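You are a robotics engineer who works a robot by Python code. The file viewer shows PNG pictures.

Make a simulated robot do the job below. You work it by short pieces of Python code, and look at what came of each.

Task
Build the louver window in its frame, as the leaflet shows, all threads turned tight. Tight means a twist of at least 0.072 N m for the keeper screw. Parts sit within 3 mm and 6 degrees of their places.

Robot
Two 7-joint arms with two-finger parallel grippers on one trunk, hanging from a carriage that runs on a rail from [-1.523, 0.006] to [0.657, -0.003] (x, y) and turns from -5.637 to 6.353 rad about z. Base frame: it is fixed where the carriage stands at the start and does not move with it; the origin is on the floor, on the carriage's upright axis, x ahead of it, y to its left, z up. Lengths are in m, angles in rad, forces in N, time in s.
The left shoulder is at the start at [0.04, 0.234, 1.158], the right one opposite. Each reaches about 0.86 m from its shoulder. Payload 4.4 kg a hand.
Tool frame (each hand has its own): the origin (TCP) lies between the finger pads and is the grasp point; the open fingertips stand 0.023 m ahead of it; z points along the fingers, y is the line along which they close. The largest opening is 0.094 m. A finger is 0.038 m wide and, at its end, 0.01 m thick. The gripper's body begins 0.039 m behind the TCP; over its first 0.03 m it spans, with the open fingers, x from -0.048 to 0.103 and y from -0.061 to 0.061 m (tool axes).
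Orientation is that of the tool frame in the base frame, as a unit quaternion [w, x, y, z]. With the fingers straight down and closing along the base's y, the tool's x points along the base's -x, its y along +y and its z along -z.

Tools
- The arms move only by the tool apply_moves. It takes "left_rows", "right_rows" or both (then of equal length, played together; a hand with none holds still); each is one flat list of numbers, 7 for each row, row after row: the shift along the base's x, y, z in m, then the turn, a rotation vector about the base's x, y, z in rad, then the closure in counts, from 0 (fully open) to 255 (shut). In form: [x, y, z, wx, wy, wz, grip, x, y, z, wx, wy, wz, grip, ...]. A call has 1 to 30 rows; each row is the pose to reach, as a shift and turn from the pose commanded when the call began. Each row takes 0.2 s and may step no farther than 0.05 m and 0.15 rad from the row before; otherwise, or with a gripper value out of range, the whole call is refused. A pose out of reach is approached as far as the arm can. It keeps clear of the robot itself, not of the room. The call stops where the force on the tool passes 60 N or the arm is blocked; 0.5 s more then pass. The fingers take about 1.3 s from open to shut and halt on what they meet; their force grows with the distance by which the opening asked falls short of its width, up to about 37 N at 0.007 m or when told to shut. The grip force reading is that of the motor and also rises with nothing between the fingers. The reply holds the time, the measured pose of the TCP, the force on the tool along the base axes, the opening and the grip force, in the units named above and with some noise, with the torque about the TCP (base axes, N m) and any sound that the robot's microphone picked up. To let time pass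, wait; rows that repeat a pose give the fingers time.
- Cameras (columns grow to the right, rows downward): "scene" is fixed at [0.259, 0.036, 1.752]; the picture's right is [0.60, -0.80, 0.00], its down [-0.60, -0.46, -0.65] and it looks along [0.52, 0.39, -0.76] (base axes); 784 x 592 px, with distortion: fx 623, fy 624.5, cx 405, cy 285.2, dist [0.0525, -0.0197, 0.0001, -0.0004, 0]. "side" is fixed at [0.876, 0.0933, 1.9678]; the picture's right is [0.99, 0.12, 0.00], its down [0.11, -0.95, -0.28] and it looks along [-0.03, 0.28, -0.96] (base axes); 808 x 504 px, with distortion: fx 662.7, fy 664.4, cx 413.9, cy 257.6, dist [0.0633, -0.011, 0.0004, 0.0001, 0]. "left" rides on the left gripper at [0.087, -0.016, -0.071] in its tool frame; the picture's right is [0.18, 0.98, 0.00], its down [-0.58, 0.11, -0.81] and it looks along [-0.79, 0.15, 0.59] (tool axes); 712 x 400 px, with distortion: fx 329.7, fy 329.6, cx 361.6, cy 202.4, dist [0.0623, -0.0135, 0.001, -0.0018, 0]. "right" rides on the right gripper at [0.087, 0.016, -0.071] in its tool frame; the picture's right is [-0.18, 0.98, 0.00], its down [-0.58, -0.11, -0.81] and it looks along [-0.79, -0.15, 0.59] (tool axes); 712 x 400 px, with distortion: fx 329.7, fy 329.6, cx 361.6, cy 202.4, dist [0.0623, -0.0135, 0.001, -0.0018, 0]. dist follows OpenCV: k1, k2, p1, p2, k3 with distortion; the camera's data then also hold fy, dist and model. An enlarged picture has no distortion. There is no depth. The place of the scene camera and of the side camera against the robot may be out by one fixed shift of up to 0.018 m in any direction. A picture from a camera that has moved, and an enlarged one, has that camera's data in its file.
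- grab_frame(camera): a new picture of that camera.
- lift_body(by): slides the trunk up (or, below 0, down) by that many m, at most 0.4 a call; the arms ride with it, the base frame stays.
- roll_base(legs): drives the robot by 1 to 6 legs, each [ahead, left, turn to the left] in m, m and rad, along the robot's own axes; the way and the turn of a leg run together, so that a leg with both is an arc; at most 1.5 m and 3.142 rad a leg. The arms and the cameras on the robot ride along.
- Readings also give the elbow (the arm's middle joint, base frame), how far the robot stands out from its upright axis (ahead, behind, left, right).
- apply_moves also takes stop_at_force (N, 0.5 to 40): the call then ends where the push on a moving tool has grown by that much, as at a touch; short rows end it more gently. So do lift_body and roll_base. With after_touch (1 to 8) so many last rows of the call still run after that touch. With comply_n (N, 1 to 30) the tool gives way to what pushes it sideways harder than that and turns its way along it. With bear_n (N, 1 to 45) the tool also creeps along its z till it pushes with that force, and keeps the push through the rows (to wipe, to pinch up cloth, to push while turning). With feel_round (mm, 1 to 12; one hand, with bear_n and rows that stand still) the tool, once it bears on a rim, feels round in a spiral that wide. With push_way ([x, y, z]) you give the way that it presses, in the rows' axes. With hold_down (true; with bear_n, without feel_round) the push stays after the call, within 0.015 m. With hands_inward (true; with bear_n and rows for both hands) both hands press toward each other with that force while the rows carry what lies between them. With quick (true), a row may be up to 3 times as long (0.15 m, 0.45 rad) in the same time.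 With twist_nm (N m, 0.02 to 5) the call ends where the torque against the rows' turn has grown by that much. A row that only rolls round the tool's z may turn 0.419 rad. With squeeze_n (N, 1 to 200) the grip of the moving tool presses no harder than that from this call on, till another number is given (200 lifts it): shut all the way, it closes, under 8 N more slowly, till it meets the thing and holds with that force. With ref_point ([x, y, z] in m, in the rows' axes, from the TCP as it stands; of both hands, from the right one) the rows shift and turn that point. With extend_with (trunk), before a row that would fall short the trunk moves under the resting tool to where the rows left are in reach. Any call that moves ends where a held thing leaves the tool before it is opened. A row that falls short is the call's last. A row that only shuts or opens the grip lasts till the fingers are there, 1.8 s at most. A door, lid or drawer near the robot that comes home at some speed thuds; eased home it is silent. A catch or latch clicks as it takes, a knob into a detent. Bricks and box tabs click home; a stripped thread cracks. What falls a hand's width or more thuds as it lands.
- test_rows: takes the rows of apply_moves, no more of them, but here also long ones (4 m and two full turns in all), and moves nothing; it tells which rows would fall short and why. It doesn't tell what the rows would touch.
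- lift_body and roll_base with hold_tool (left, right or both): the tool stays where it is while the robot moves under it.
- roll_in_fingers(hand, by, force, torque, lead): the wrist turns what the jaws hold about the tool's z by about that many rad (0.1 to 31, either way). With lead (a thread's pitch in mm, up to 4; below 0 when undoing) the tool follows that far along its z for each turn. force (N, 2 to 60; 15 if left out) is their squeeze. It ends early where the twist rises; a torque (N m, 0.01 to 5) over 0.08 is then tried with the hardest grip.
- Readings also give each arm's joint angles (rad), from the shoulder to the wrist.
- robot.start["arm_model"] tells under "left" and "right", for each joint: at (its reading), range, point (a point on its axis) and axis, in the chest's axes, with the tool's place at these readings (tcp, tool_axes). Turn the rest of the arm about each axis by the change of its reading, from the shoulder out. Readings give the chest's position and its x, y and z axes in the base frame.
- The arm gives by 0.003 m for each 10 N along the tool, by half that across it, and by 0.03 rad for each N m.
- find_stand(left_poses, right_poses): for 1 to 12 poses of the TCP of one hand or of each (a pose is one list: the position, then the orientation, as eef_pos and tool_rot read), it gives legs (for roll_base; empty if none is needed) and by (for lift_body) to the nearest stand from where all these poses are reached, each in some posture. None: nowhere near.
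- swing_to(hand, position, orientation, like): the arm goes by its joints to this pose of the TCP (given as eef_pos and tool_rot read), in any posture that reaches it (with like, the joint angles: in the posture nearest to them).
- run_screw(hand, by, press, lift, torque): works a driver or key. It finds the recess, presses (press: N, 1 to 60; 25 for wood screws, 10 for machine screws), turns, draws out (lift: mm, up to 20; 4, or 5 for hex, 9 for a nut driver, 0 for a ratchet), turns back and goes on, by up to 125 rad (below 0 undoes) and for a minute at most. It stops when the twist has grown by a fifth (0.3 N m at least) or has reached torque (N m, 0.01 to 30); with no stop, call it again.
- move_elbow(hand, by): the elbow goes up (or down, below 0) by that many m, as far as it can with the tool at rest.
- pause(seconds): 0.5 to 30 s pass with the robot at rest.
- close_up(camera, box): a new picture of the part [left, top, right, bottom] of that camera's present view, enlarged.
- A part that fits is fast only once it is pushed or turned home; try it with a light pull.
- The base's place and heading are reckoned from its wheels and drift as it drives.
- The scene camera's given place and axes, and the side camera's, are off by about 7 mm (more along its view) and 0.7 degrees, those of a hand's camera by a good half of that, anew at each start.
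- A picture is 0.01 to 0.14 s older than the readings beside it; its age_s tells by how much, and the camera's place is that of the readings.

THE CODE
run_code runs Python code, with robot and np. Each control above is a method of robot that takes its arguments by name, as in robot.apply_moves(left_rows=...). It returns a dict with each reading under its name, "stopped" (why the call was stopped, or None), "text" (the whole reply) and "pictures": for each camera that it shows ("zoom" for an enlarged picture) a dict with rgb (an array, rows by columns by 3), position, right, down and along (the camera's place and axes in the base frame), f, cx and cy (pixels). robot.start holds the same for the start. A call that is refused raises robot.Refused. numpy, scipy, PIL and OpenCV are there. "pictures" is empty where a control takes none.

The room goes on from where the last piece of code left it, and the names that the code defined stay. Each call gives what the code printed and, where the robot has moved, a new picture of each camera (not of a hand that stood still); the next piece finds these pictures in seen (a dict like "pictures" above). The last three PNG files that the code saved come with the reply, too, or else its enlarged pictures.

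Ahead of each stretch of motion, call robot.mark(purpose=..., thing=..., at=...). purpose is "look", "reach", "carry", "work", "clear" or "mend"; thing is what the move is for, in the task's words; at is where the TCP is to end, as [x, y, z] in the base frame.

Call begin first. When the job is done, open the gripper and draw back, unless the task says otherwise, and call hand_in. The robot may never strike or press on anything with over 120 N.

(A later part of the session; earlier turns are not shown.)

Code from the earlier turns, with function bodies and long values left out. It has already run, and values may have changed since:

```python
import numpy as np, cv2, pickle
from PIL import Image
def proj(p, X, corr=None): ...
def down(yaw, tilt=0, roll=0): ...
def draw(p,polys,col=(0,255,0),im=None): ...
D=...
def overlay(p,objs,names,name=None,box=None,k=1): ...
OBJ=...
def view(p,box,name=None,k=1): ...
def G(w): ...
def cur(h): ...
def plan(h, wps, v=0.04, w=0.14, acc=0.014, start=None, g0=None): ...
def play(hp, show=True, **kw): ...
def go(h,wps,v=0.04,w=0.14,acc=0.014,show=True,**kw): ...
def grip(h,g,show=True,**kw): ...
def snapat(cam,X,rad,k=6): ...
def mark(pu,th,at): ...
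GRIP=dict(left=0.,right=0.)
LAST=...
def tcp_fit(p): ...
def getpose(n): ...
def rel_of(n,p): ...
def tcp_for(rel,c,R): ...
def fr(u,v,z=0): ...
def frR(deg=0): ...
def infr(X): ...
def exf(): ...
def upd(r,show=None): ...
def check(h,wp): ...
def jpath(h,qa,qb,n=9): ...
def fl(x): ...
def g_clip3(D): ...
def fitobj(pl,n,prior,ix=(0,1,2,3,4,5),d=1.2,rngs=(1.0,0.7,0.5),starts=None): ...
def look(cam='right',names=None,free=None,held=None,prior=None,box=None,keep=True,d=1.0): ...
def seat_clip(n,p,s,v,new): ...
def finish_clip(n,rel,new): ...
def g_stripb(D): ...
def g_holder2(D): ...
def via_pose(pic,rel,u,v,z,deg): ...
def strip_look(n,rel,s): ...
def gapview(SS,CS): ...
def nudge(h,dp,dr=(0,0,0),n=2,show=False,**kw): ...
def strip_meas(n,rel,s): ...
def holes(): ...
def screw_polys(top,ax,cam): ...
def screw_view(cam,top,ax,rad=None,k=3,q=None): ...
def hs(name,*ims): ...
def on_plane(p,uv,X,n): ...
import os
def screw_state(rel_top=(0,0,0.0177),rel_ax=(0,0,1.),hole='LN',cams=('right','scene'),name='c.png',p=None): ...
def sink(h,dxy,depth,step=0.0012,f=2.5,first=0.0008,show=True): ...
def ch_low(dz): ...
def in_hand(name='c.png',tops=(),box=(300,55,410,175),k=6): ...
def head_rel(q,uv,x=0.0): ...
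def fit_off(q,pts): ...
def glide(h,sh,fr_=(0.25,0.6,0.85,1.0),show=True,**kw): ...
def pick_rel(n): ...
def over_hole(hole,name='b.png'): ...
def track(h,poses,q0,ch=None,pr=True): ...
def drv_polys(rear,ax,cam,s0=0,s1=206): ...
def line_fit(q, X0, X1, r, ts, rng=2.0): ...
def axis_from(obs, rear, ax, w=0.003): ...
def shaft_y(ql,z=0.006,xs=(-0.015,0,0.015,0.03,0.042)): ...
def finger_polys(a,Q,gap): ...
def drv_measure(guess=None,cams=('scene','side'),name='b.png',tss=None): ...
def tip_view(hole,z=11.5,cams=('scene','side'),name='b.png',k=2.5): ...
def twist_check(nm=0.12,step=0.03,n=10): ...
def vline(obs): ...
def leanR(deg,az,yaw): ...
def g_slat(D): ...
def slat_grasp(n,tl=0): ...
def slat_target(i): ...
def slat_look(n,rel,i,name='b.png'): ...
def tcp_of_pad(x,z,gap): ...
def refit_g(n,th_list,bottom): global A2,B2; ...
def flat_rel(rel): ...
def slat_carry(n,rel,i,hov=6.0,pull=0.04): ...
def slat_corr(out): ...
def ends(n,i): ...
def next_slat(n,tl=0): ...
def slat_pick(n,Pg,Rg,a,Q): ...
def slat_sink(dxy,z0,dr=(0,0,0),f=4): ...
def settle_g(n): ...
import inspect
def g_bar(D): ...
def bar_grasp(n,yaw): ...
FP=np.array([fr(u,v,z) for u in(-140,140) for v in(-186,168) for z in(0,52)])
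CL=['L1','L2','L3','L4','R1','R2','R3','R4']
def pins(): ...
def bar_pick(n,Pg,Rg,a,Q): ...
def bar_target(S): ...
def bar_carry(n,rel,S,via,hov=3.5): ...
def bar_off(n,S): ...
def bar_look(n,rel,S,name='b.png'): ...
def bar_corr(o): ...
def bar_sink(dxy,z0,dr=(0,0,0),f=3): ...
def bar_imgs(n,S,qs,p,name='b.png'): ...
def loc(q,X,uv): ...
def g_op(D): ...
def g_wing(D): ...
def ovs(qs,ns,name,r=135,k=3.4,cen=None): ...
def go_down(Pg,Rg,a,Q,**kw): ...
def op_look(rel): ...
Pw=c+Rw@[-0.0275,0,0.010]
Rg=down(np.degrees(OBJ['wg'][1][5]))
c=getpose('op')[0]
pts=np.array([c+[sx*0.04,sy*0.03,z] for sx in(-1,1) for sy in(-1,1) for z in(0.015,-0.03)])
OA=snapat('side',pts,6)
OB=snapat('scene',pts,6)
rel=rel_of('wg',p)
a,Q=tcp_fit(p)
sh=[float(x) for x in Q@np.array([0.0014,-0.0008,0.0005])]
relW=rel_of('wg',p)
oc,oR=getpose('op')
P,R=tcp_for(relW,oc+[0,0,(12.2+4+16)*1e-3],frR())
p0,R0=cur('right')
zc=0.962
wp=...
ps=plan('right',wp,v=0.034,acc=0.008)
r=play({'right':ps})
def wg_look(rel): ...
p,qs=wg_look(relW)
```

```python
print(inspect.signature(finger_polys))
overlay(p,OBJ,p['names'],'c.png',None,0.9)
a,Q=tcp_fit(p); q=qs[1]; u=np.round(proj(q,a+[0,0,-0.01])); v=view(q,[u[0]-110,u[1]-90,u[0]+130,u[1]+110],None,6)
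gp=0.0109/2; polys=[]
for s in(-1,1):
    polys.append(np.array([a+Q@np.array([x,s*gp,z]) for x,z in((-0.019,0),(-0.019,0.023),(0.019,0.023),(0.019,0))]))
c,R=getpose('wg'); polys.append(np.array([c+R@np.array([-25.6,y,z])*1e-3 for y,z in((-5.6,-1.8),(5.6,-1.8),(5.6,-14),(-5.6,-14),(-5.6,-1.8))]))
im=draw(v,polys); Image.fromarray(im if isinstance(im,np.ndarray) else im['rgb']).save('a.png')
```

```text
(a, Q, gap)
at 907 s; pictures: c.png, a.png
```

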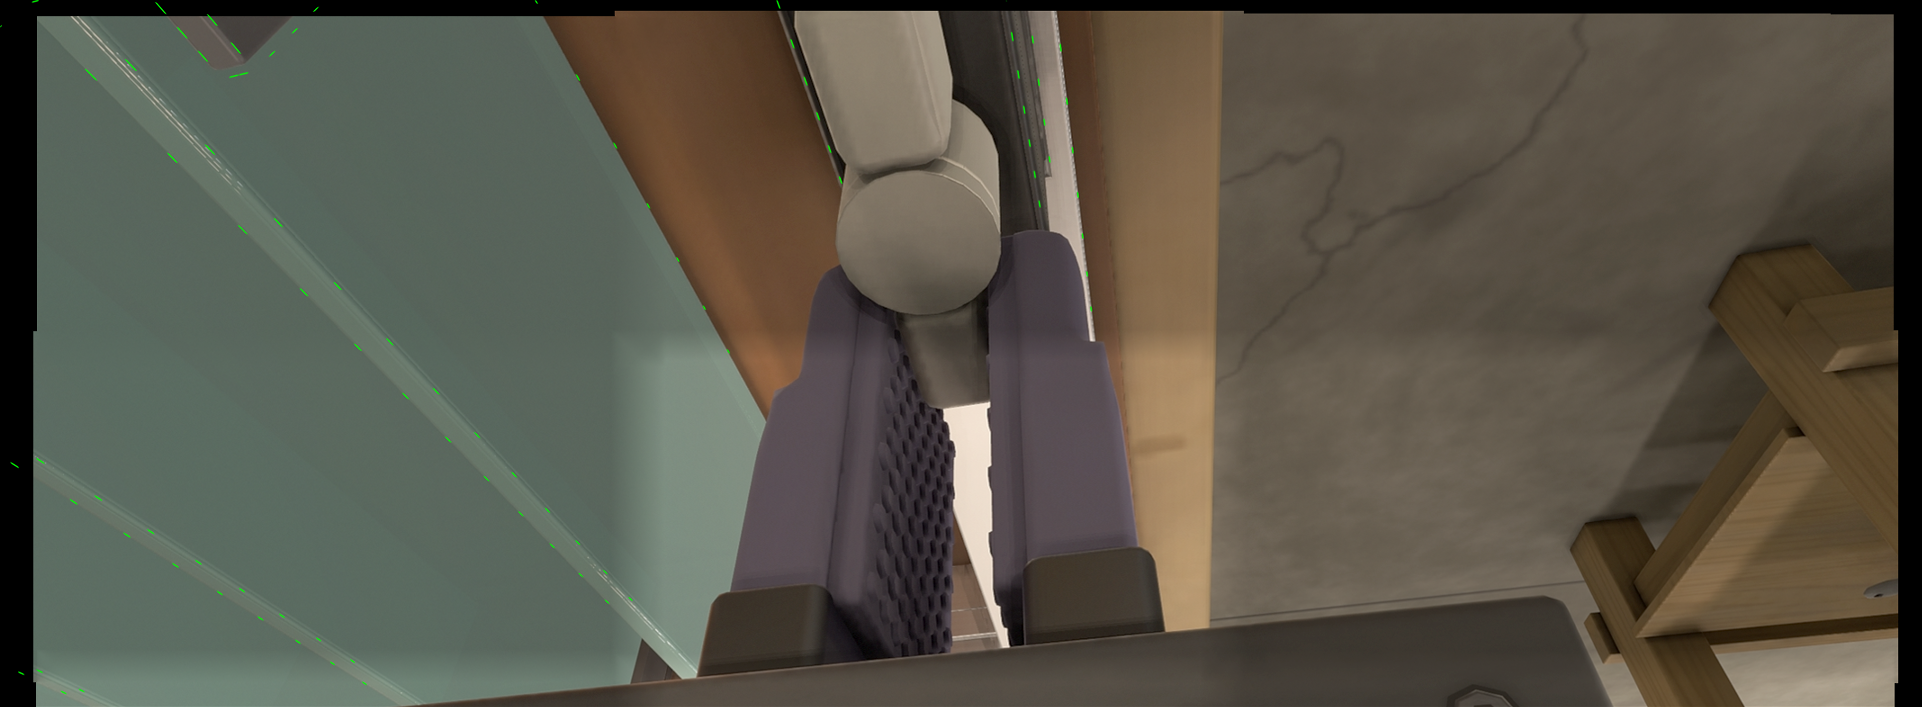

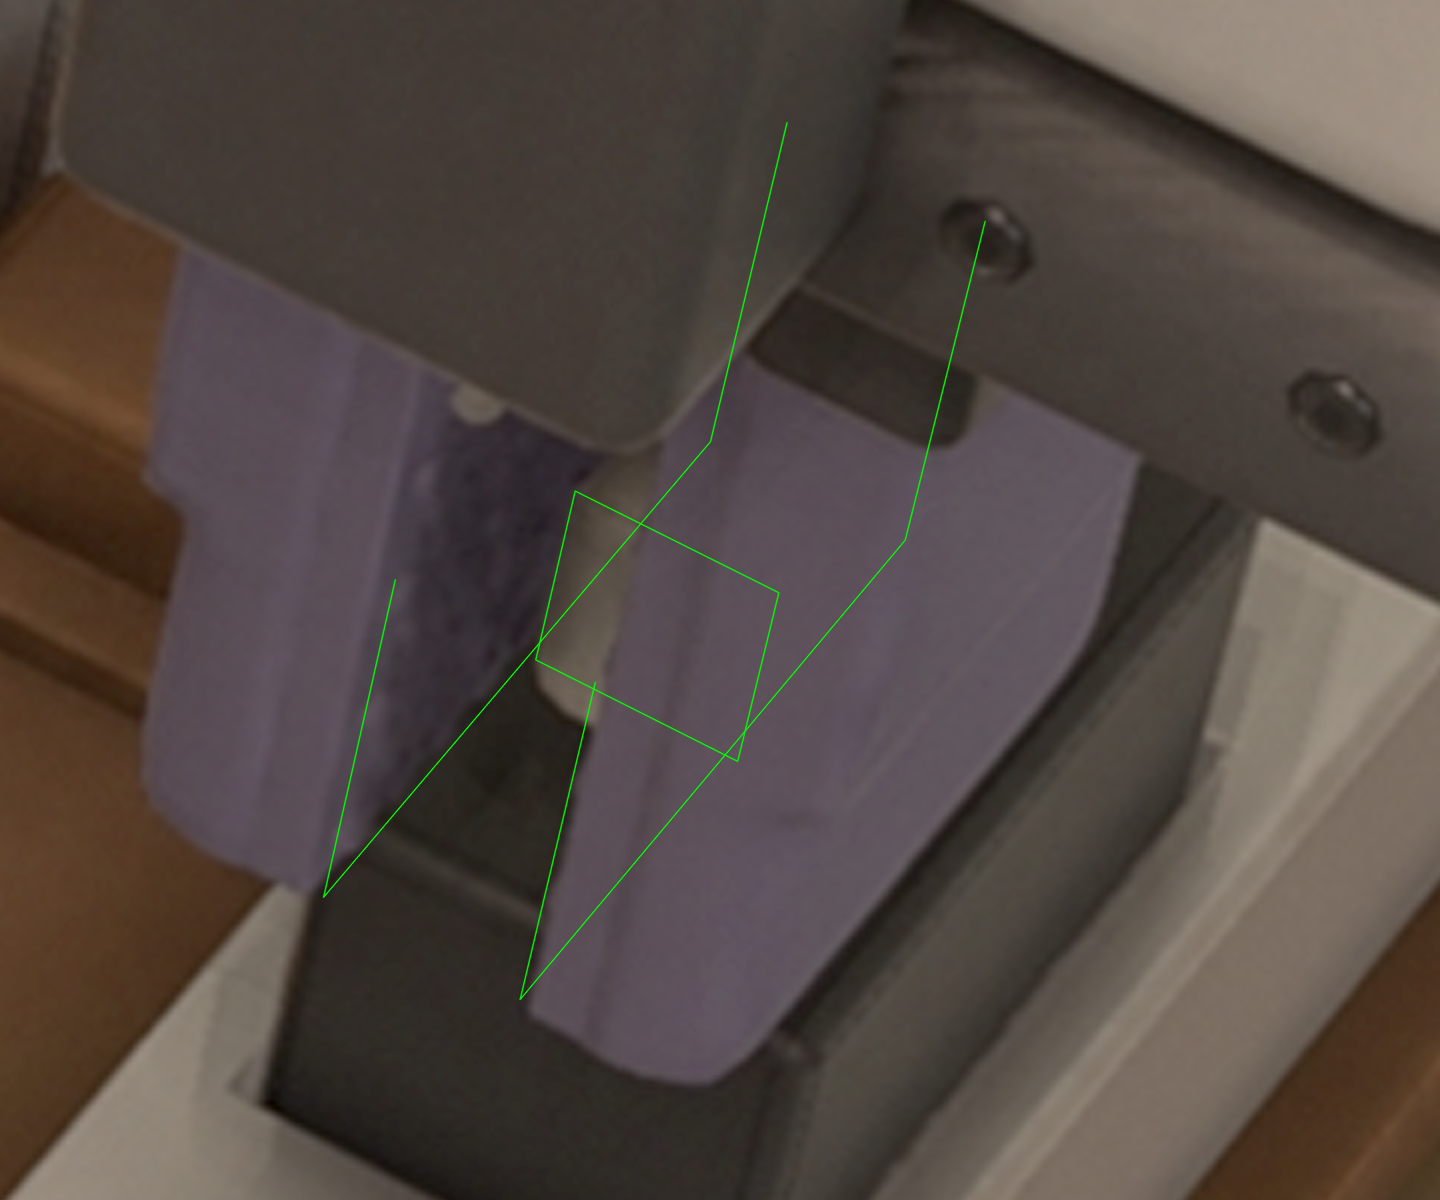

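```python
X=fr(D['pu0'],D['pv0'],0); u=np.round(proj(p,X)); v=view(p,[u[0]-70,u[1]-60,u[0]+50,u[1]+80],None,6)
oc,oR=getpose('op')
polys=[np.array([fr(D['pu0']+8,D['pv0'],0),X,fr(D['pu0'],D['pv0']+3,0)]),np.array([oc+oR@np.array(t)*1e-3 for t in((-10,-13.7,-0.3),(-24.7,-13.7,-0.3),(-24.7,-13.7,-21.6))])]
im=draw(v,polys); im=im if isinstance(im,np.ndarray) else im['rgb']
k,Rk=getpose('R1'); X2=k+Rk@np.array([-D['cx'],-D['cy'],0])*1e-3; u=np.round(proj(p,X2)); v2=view(p,[u[0]-70,u[1]-70,u[0]+70,u[1]+70],None,6)
polys=[np.array([k+Rk@np.array(t)*1e-3 for t in((0,-D['cy'],0),(-D['cx'],-D['cy'],0),(-D['cx'],-D['cs'],0))])]
im2=draw(v2,polys); im2=im2 if isinstance(im2,np.ndarray) else im2['rgb']
hs('a.png',np.clip(im*1.4,0,255).astype(np.uint8),np.clip(im2*1.4,0,255).astype(np.uint8))
for X_ in(X,X2): print(proj(p,X_+[0.001,0,0])-proj(p,X_),proj(p,X_+[0,0.001,0])-proj(p,X_),proj(p,X_+[0,0,0.001])-proj(p,X_))
# clip R1 now, from the fixed cameras
pts=np.array([k+[sx*0.03,sy*0.03,z] for sx in(-1,1) for sy in(-1,1) for z in(0.01,-0.08)]); qq=[snapat(c_,pts,6) for c_ in('side','scene')]
Image.fromarray(qq[0]['rgb']).save('b.png')
```

```text
[-0.8932 -6.1259] [-6.6821  1.2479] [0.3618 3.7893]
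[ -9.224  -11.0455] [-9.271  2.237] [-5.2649  5.3356]
at 907 s; pictures: a.png, b.png
```

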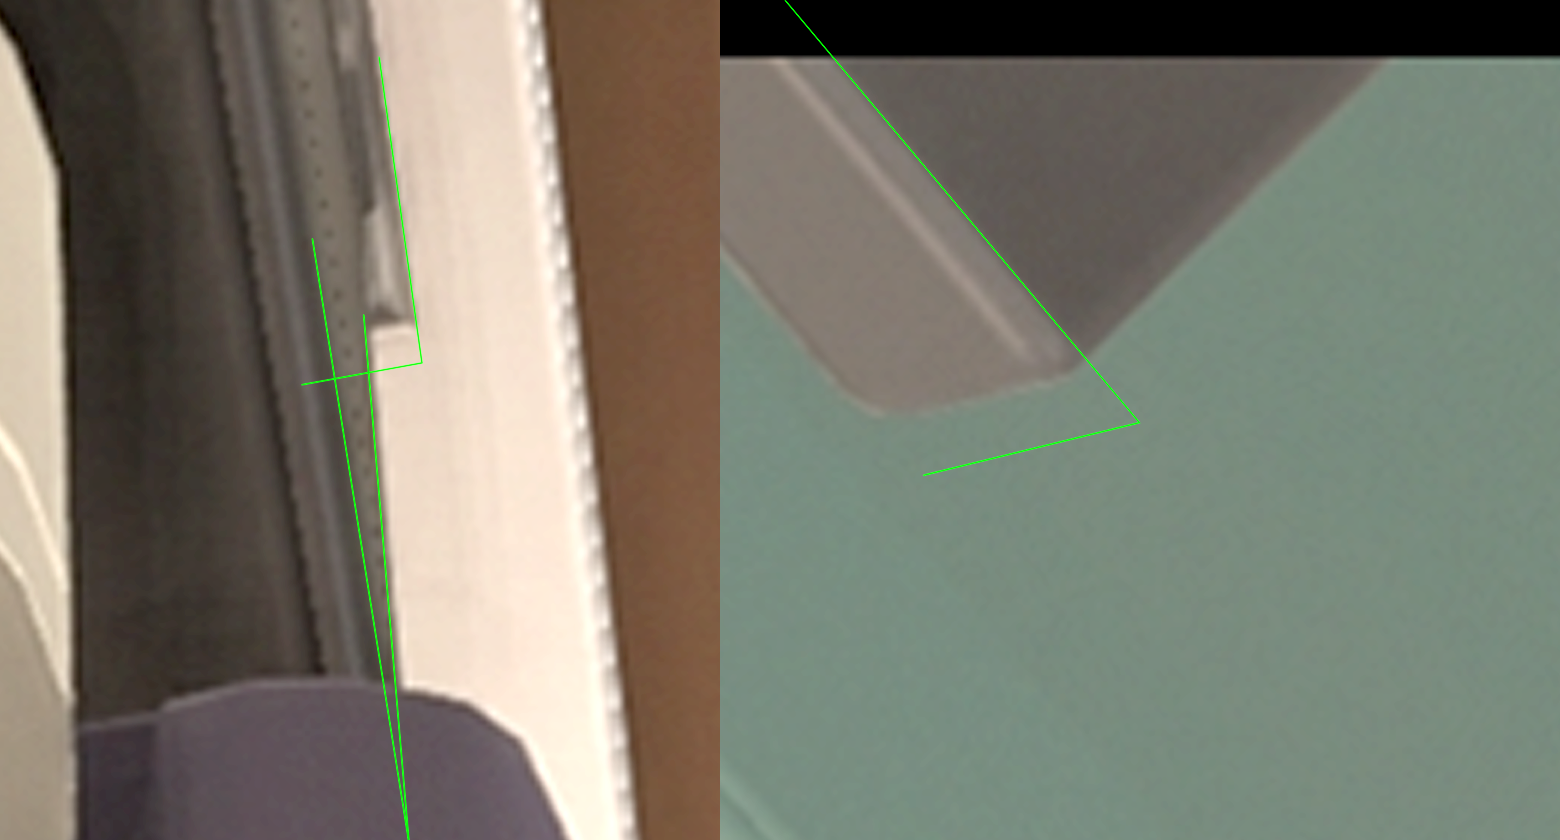

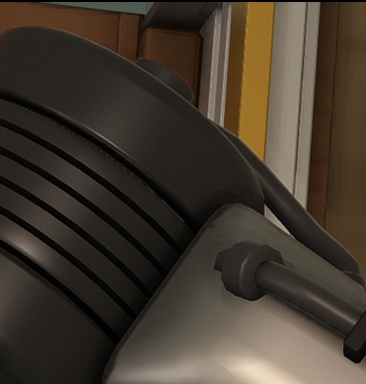

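```python
relW=rel_of('wg',p); rows=[]
for zz in[0.0003,0.001,0.002,0.003,0.004,0.0055,0.007,0.0085,0.010,0.0115,0.013,0.0145,0.016]: rows+=[-0.0001,0.0012,-zz,0.003,0,-0.002,255]
r=upd(robot.apply_moves(right_rows=[float(x) for x in rows],stop_at_force=5),'right')
p,qs=wg_look(relW)
```

```text
R t 910.1 p [0.9946 0.295  0.9293] yaw -0.46 z [ 0.004 -0.    -1.   ] F [1.0, 0.9, 1.3] M [0.05, -0.04, 0.06] gap 0.0109 gf 37.7 q [ 0.96  1.35 -1.5   2.36  1.09 -1.3  -0.51] el [1.25 0.12 1.19]
  stopped: stopped in row 13 (right hand): the force on the tool changed by as much as was asked {'heard': 'snap'}
score 32 9 [32.9, 32.8, 32.8] tcp err mm [ 1.3  1.2 -0.6] [-1.5  0.3 -1.1]
by hand: hub bottom minus block top [ 0.03 -0.09 -0.05] [-7.5  7.5  5.4] rel [27.2 -0.  10.2]
at 910 s; pictures: scene, right, side, b.png, c.png
```

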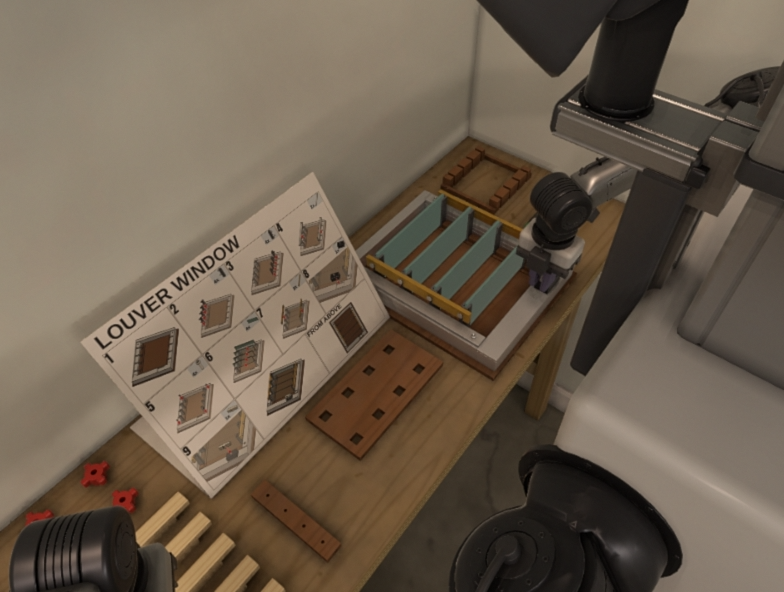

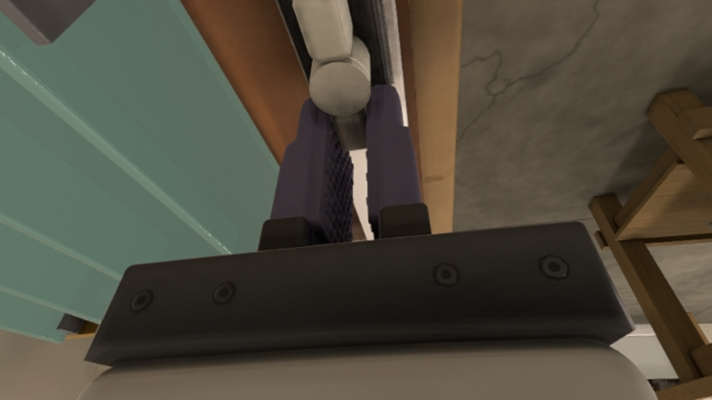

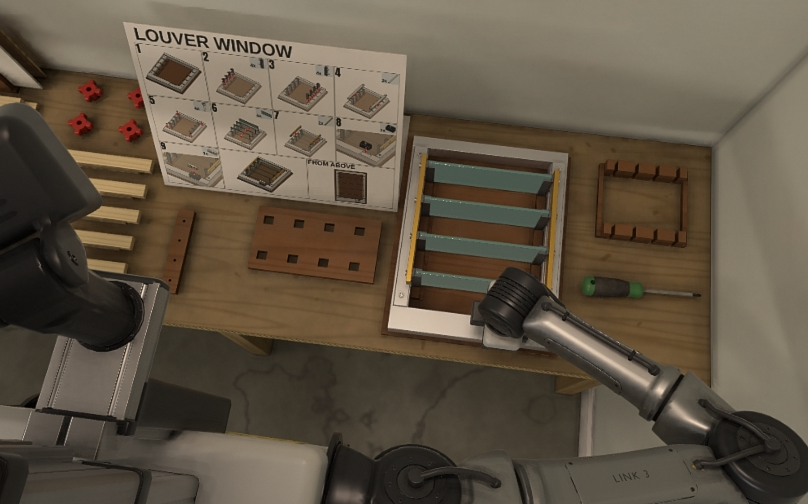

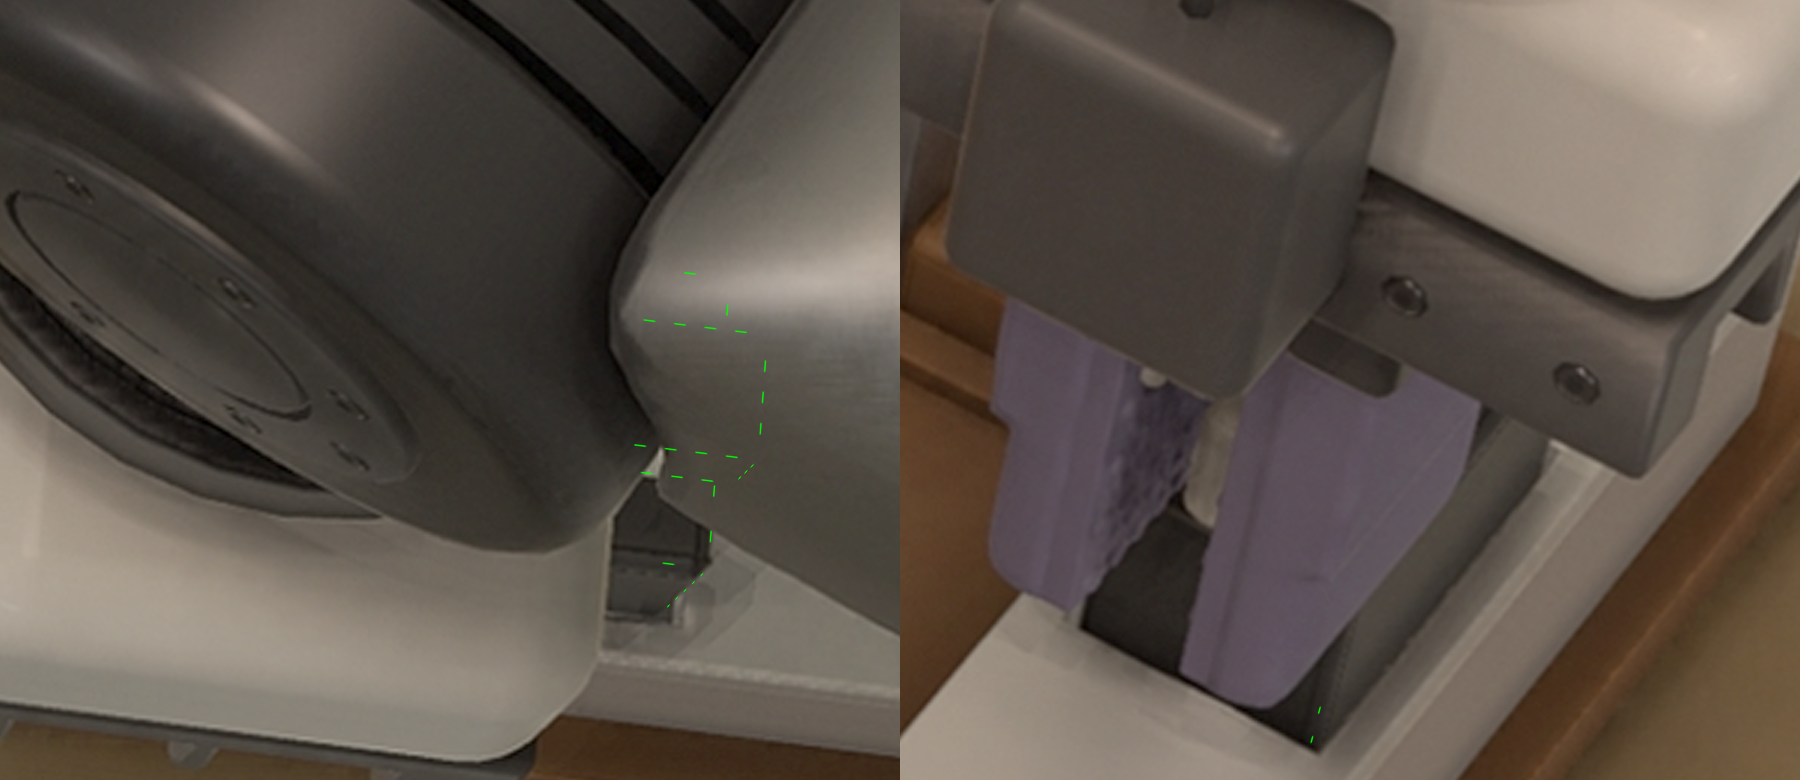

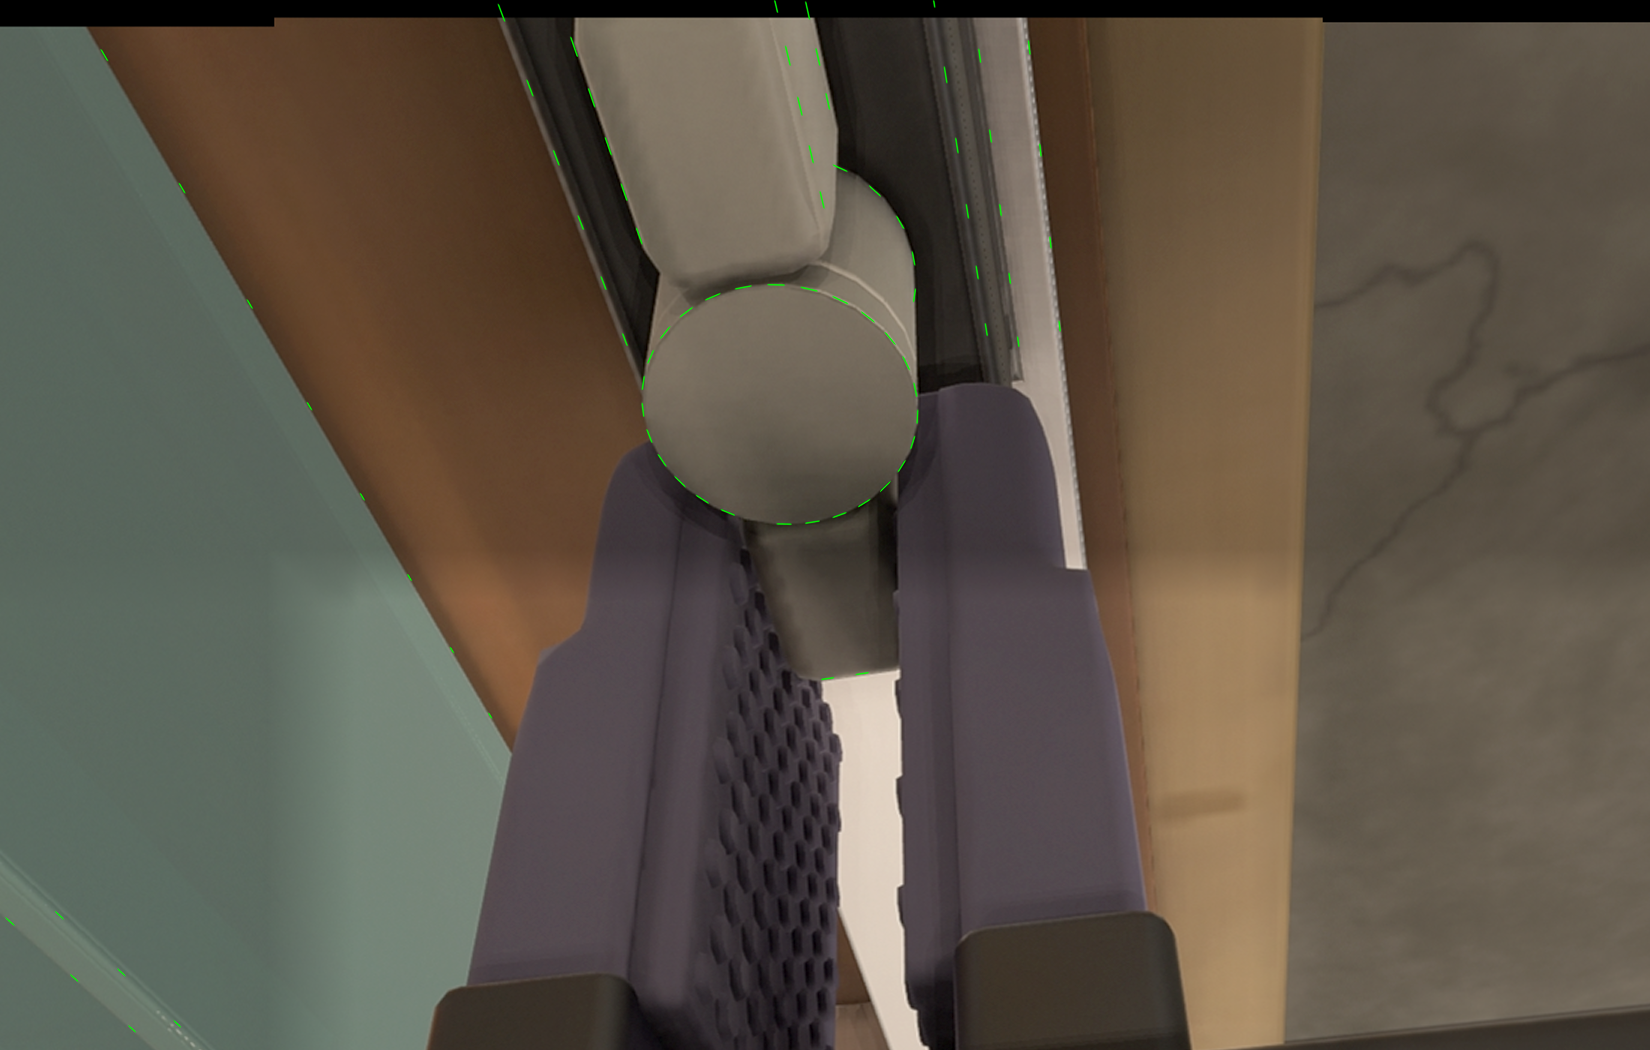

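```python
mark('work','wing handle',cur('right')[0]+[0,0,0.0005])
r=upd(robot.apply_moves(right_rows=[0,0,0.001,0,0,0,255., 0,0,0.002,0,0,0,255., 0,0,0.002,0,0,0,255., 0,0,0.002,0,0,0,255.]),'right')
p,qs=wg_look(relW)
```

```text
R t 910.9 p [0.9947 0.295  0.9294] yaw -0.46 z [ 0.004 -0.    -1.   ] F [0.3, 0.5, -6.0] M [0.04, 0.02, 0.01] gap 0.0109 gf 37.3 q [ 0.96  1.35 -1.5   2.36  1.09 -1.3  -0.52] el [1.25 0.12 1.19]
  stopped: None {'right_mean force': [0.85, 0.38, -6.05]}
score 32 9 [33.1, 33.0, 33.0] tcp err mm [ 1.2  1.2 -0.7] [-1.2  2.  -0.9]
by hand: hub bottom minus block top [ 0.12 -0.1   0.07] [-7.   8.7  4.2] rel [27.3  0.  10.1]
at 911 s; pictures: scene, side, b.png, c.png
```

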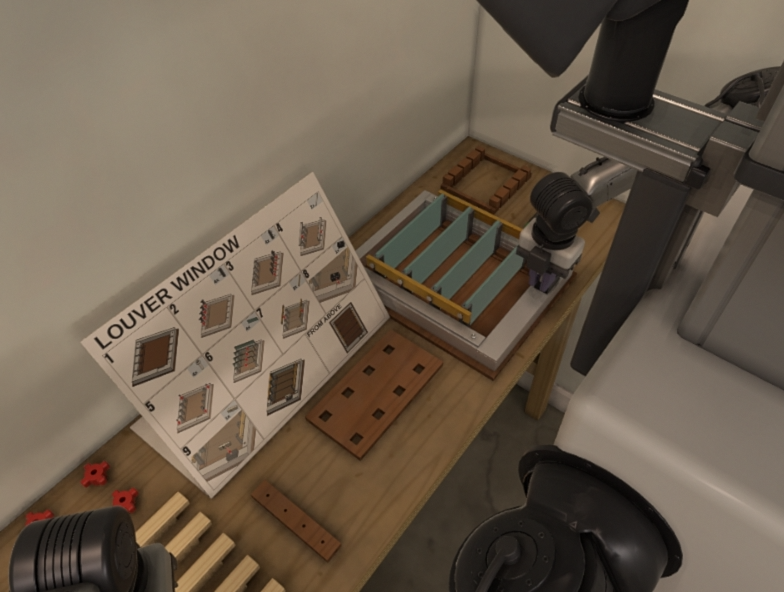

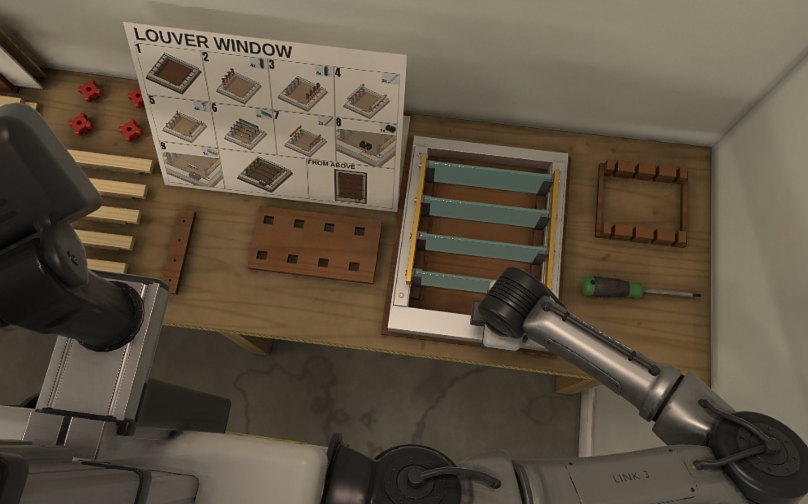

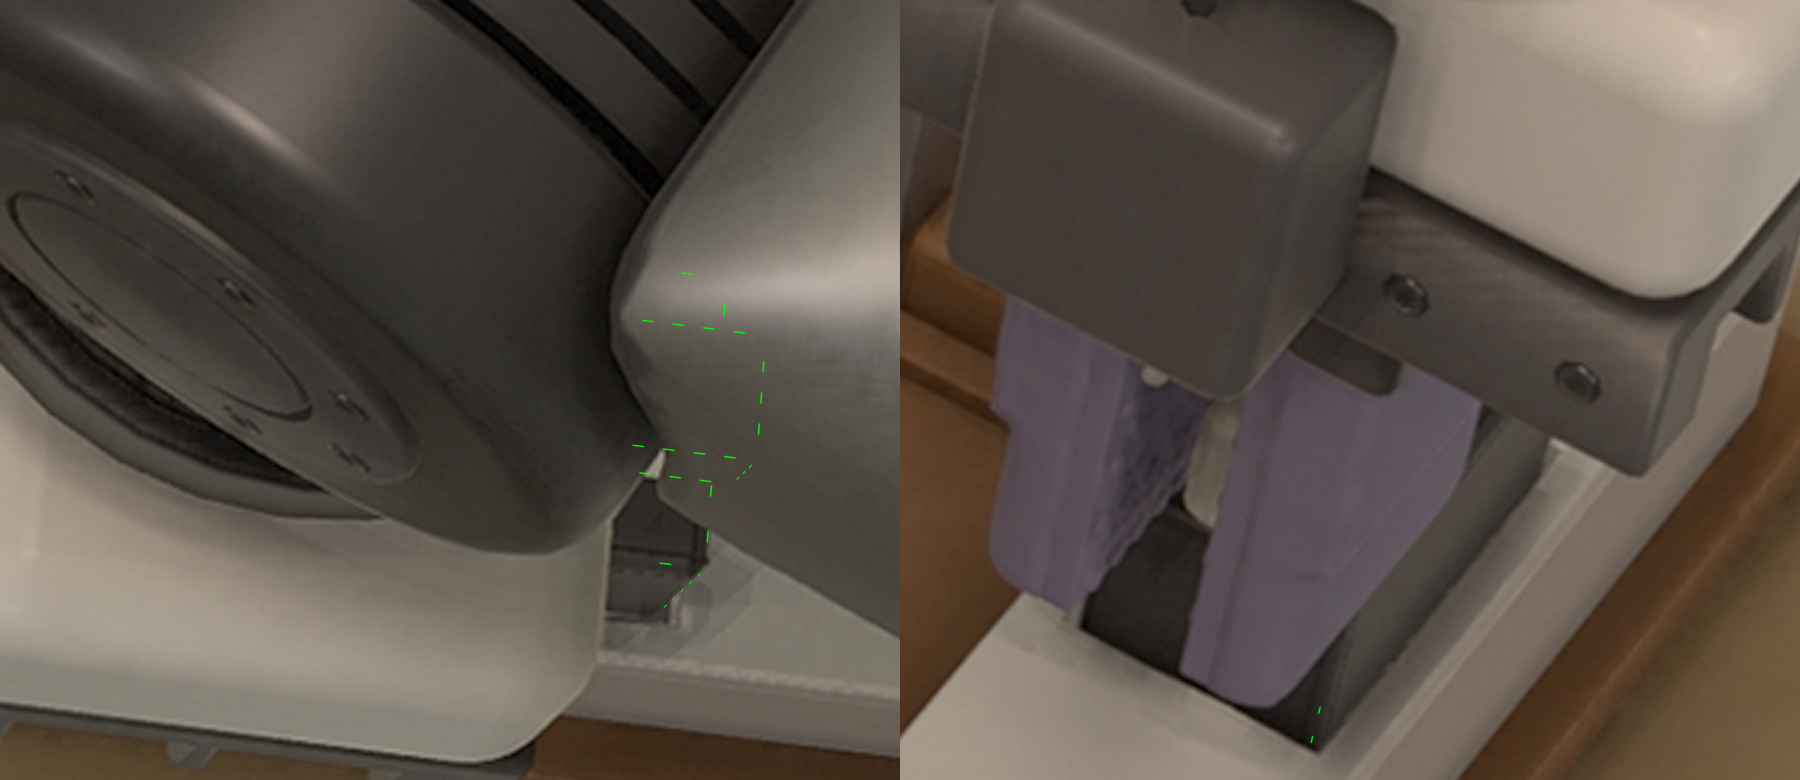

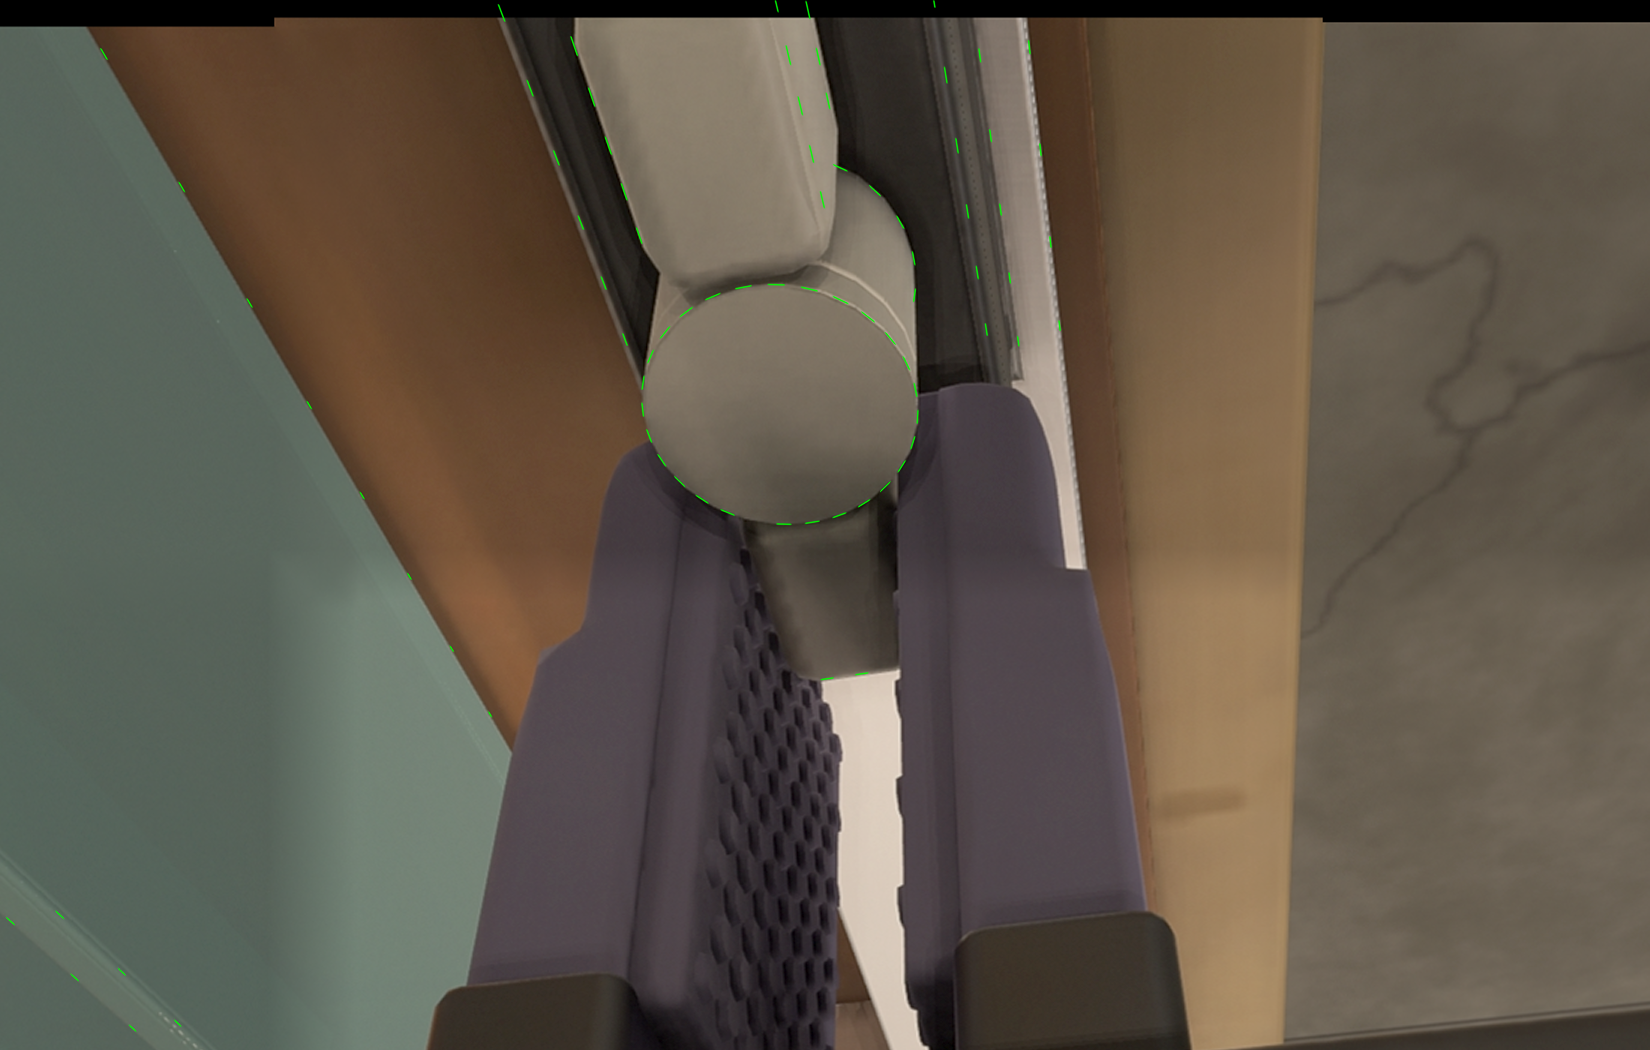

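```python
p0,R0=cur('right'); Pe=np.array([1.19,0.30,1.04])
wp=[(np.r_[p0[:2],0.975],None,None,0.018,0.02),(Pe,down(0),0)]
check('right',wp)
mark('clear','wing handle',Pe); grip('right',G(0.026),show=False); go('right',wp)
FA=snapat('side',FP,6); FB=snapat('scene',FP,6)
for q in(FA,FB): q['there']=set(OBJ)
for n in('g1','g2','g3','g4'): fitobj([FA,FB],n,[0.001,0.001,0.001,0.01,0.004,0.004],d=0.6)
for n in CL: fitobj([FA,FB],n,[0.0006,0.0006,0.0003,0.008,0.008,0.01],d=0.6)
for n in('b1','b2','op','wg','kL','kR'): fitobj([FA,FB],n,[0.001,0.001,0.001,0.01,0.01,0.01],d=0.6)
for n in ['kL','kR']+CL+['g1','g2','g3','g4','b2','b1','op','wg']:
    x=OBJ[n][1]; print(n,infr(x[:3]).round(1),'tilt deg',np.degrees(x[3:5]).round(1),'yaw',round((np.degrees(x[5]+0.0051)+45)%90-45,1))
print(bar_off('b2','L').round(2)); print(bar_off('b1','R').round(2))
Image.fromarray(FA['rgb']).save('a.png'); Image.fromarray(FB['rgb']).save('b.png')
```

```text
R t 914.5 p [1.1915 0.3012 1.0417] yaw -0.46 z [-0.004  0.    -1.   ] F [-0.7, -0.6, 0.5] M [0.02, -0.03, -0.01] gap 0.0941 gf 0.2 q [ 1.13  1.76 -1.35  2.09  1.54 -1.34 -1.25] el [ 1.26 -0.01  1.28]
kL [-122.1   -0.4    3.8] tilt deg [-0.  -0.6] yaw -0.0
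kR [122.3  -0.5   3.8] tilt deg [-0.1  0.4] yaw -0.0
L1 [-99.9 -95.8  42.9] tilt deg [-0.1  0.2] yaw 0.1
L2 [-100.7  -32.3   43.1] tilt deg [ 0.2 -0.1] yaw 0.1
L3 [-100.9   31.9   42.9] tilt deg [0.1 0. ] yaw 0.2
L4 [-100.7   95.9   43. ] tilt deg [0.2 0.1] yaw 0.5
R1 [101.  -96.2  43.1] tilt deg [-0.   0.1] yaw 0.4
R2 [100.7 -31.9  43.1] tilt deg [0. 0.] yaw 0.6
R3 [100.5  32.2  43.1] tilt deg [-0.   0.1] yaw 0.7
R4 [100.   96.3  42.9] tilt deg [-0.1  0.2] yaw 0.9
g1 [-0.5 96.9 49.4] tilt deg [-0.2 -0.1] yaw -0.0
g2 [-0.2 32.2 49.6] tilt deg [-0.2 -0.1] yaw 0.1
g3 [  0.1 -32.1  49.8] tilt deg [-0.2 -0. ] yaw 0.2
g4 [  0.7 -95.9  49.6] tilt deg [-0.2 -0.1] yaw 0.0
b2 [-113.2   -0.9   43.2] tilt deg [-0.1 -0. ] yaw 0.0
b1 [113.3   0.4  43.1] tilt deg [ 0. -1.] yaw 0.3
op [  65.3 -164.4   21.1] tilt deg [-0.5  0.1] yaw 0.2
wg [  65.1 -165.1   37.4] tilt deg [-0.5  0.4] yaw 0.1
[[-0.57 -1.04  0.08]
 [ 0.11 -0.61 -0.12]
 [ 0.33 -0.73 -0.05]
 [ 0.17 -0.72 -0.24]]
[[ 0.34  0.48 -0.33]
 [ 0.3   0.12 -0.35]
 [ 0.22  0.04 -0.31]
 [ 0.4  -0.05 -0.01]]
at 915 s; pictures: scene, right, side, a.png, b.png
```

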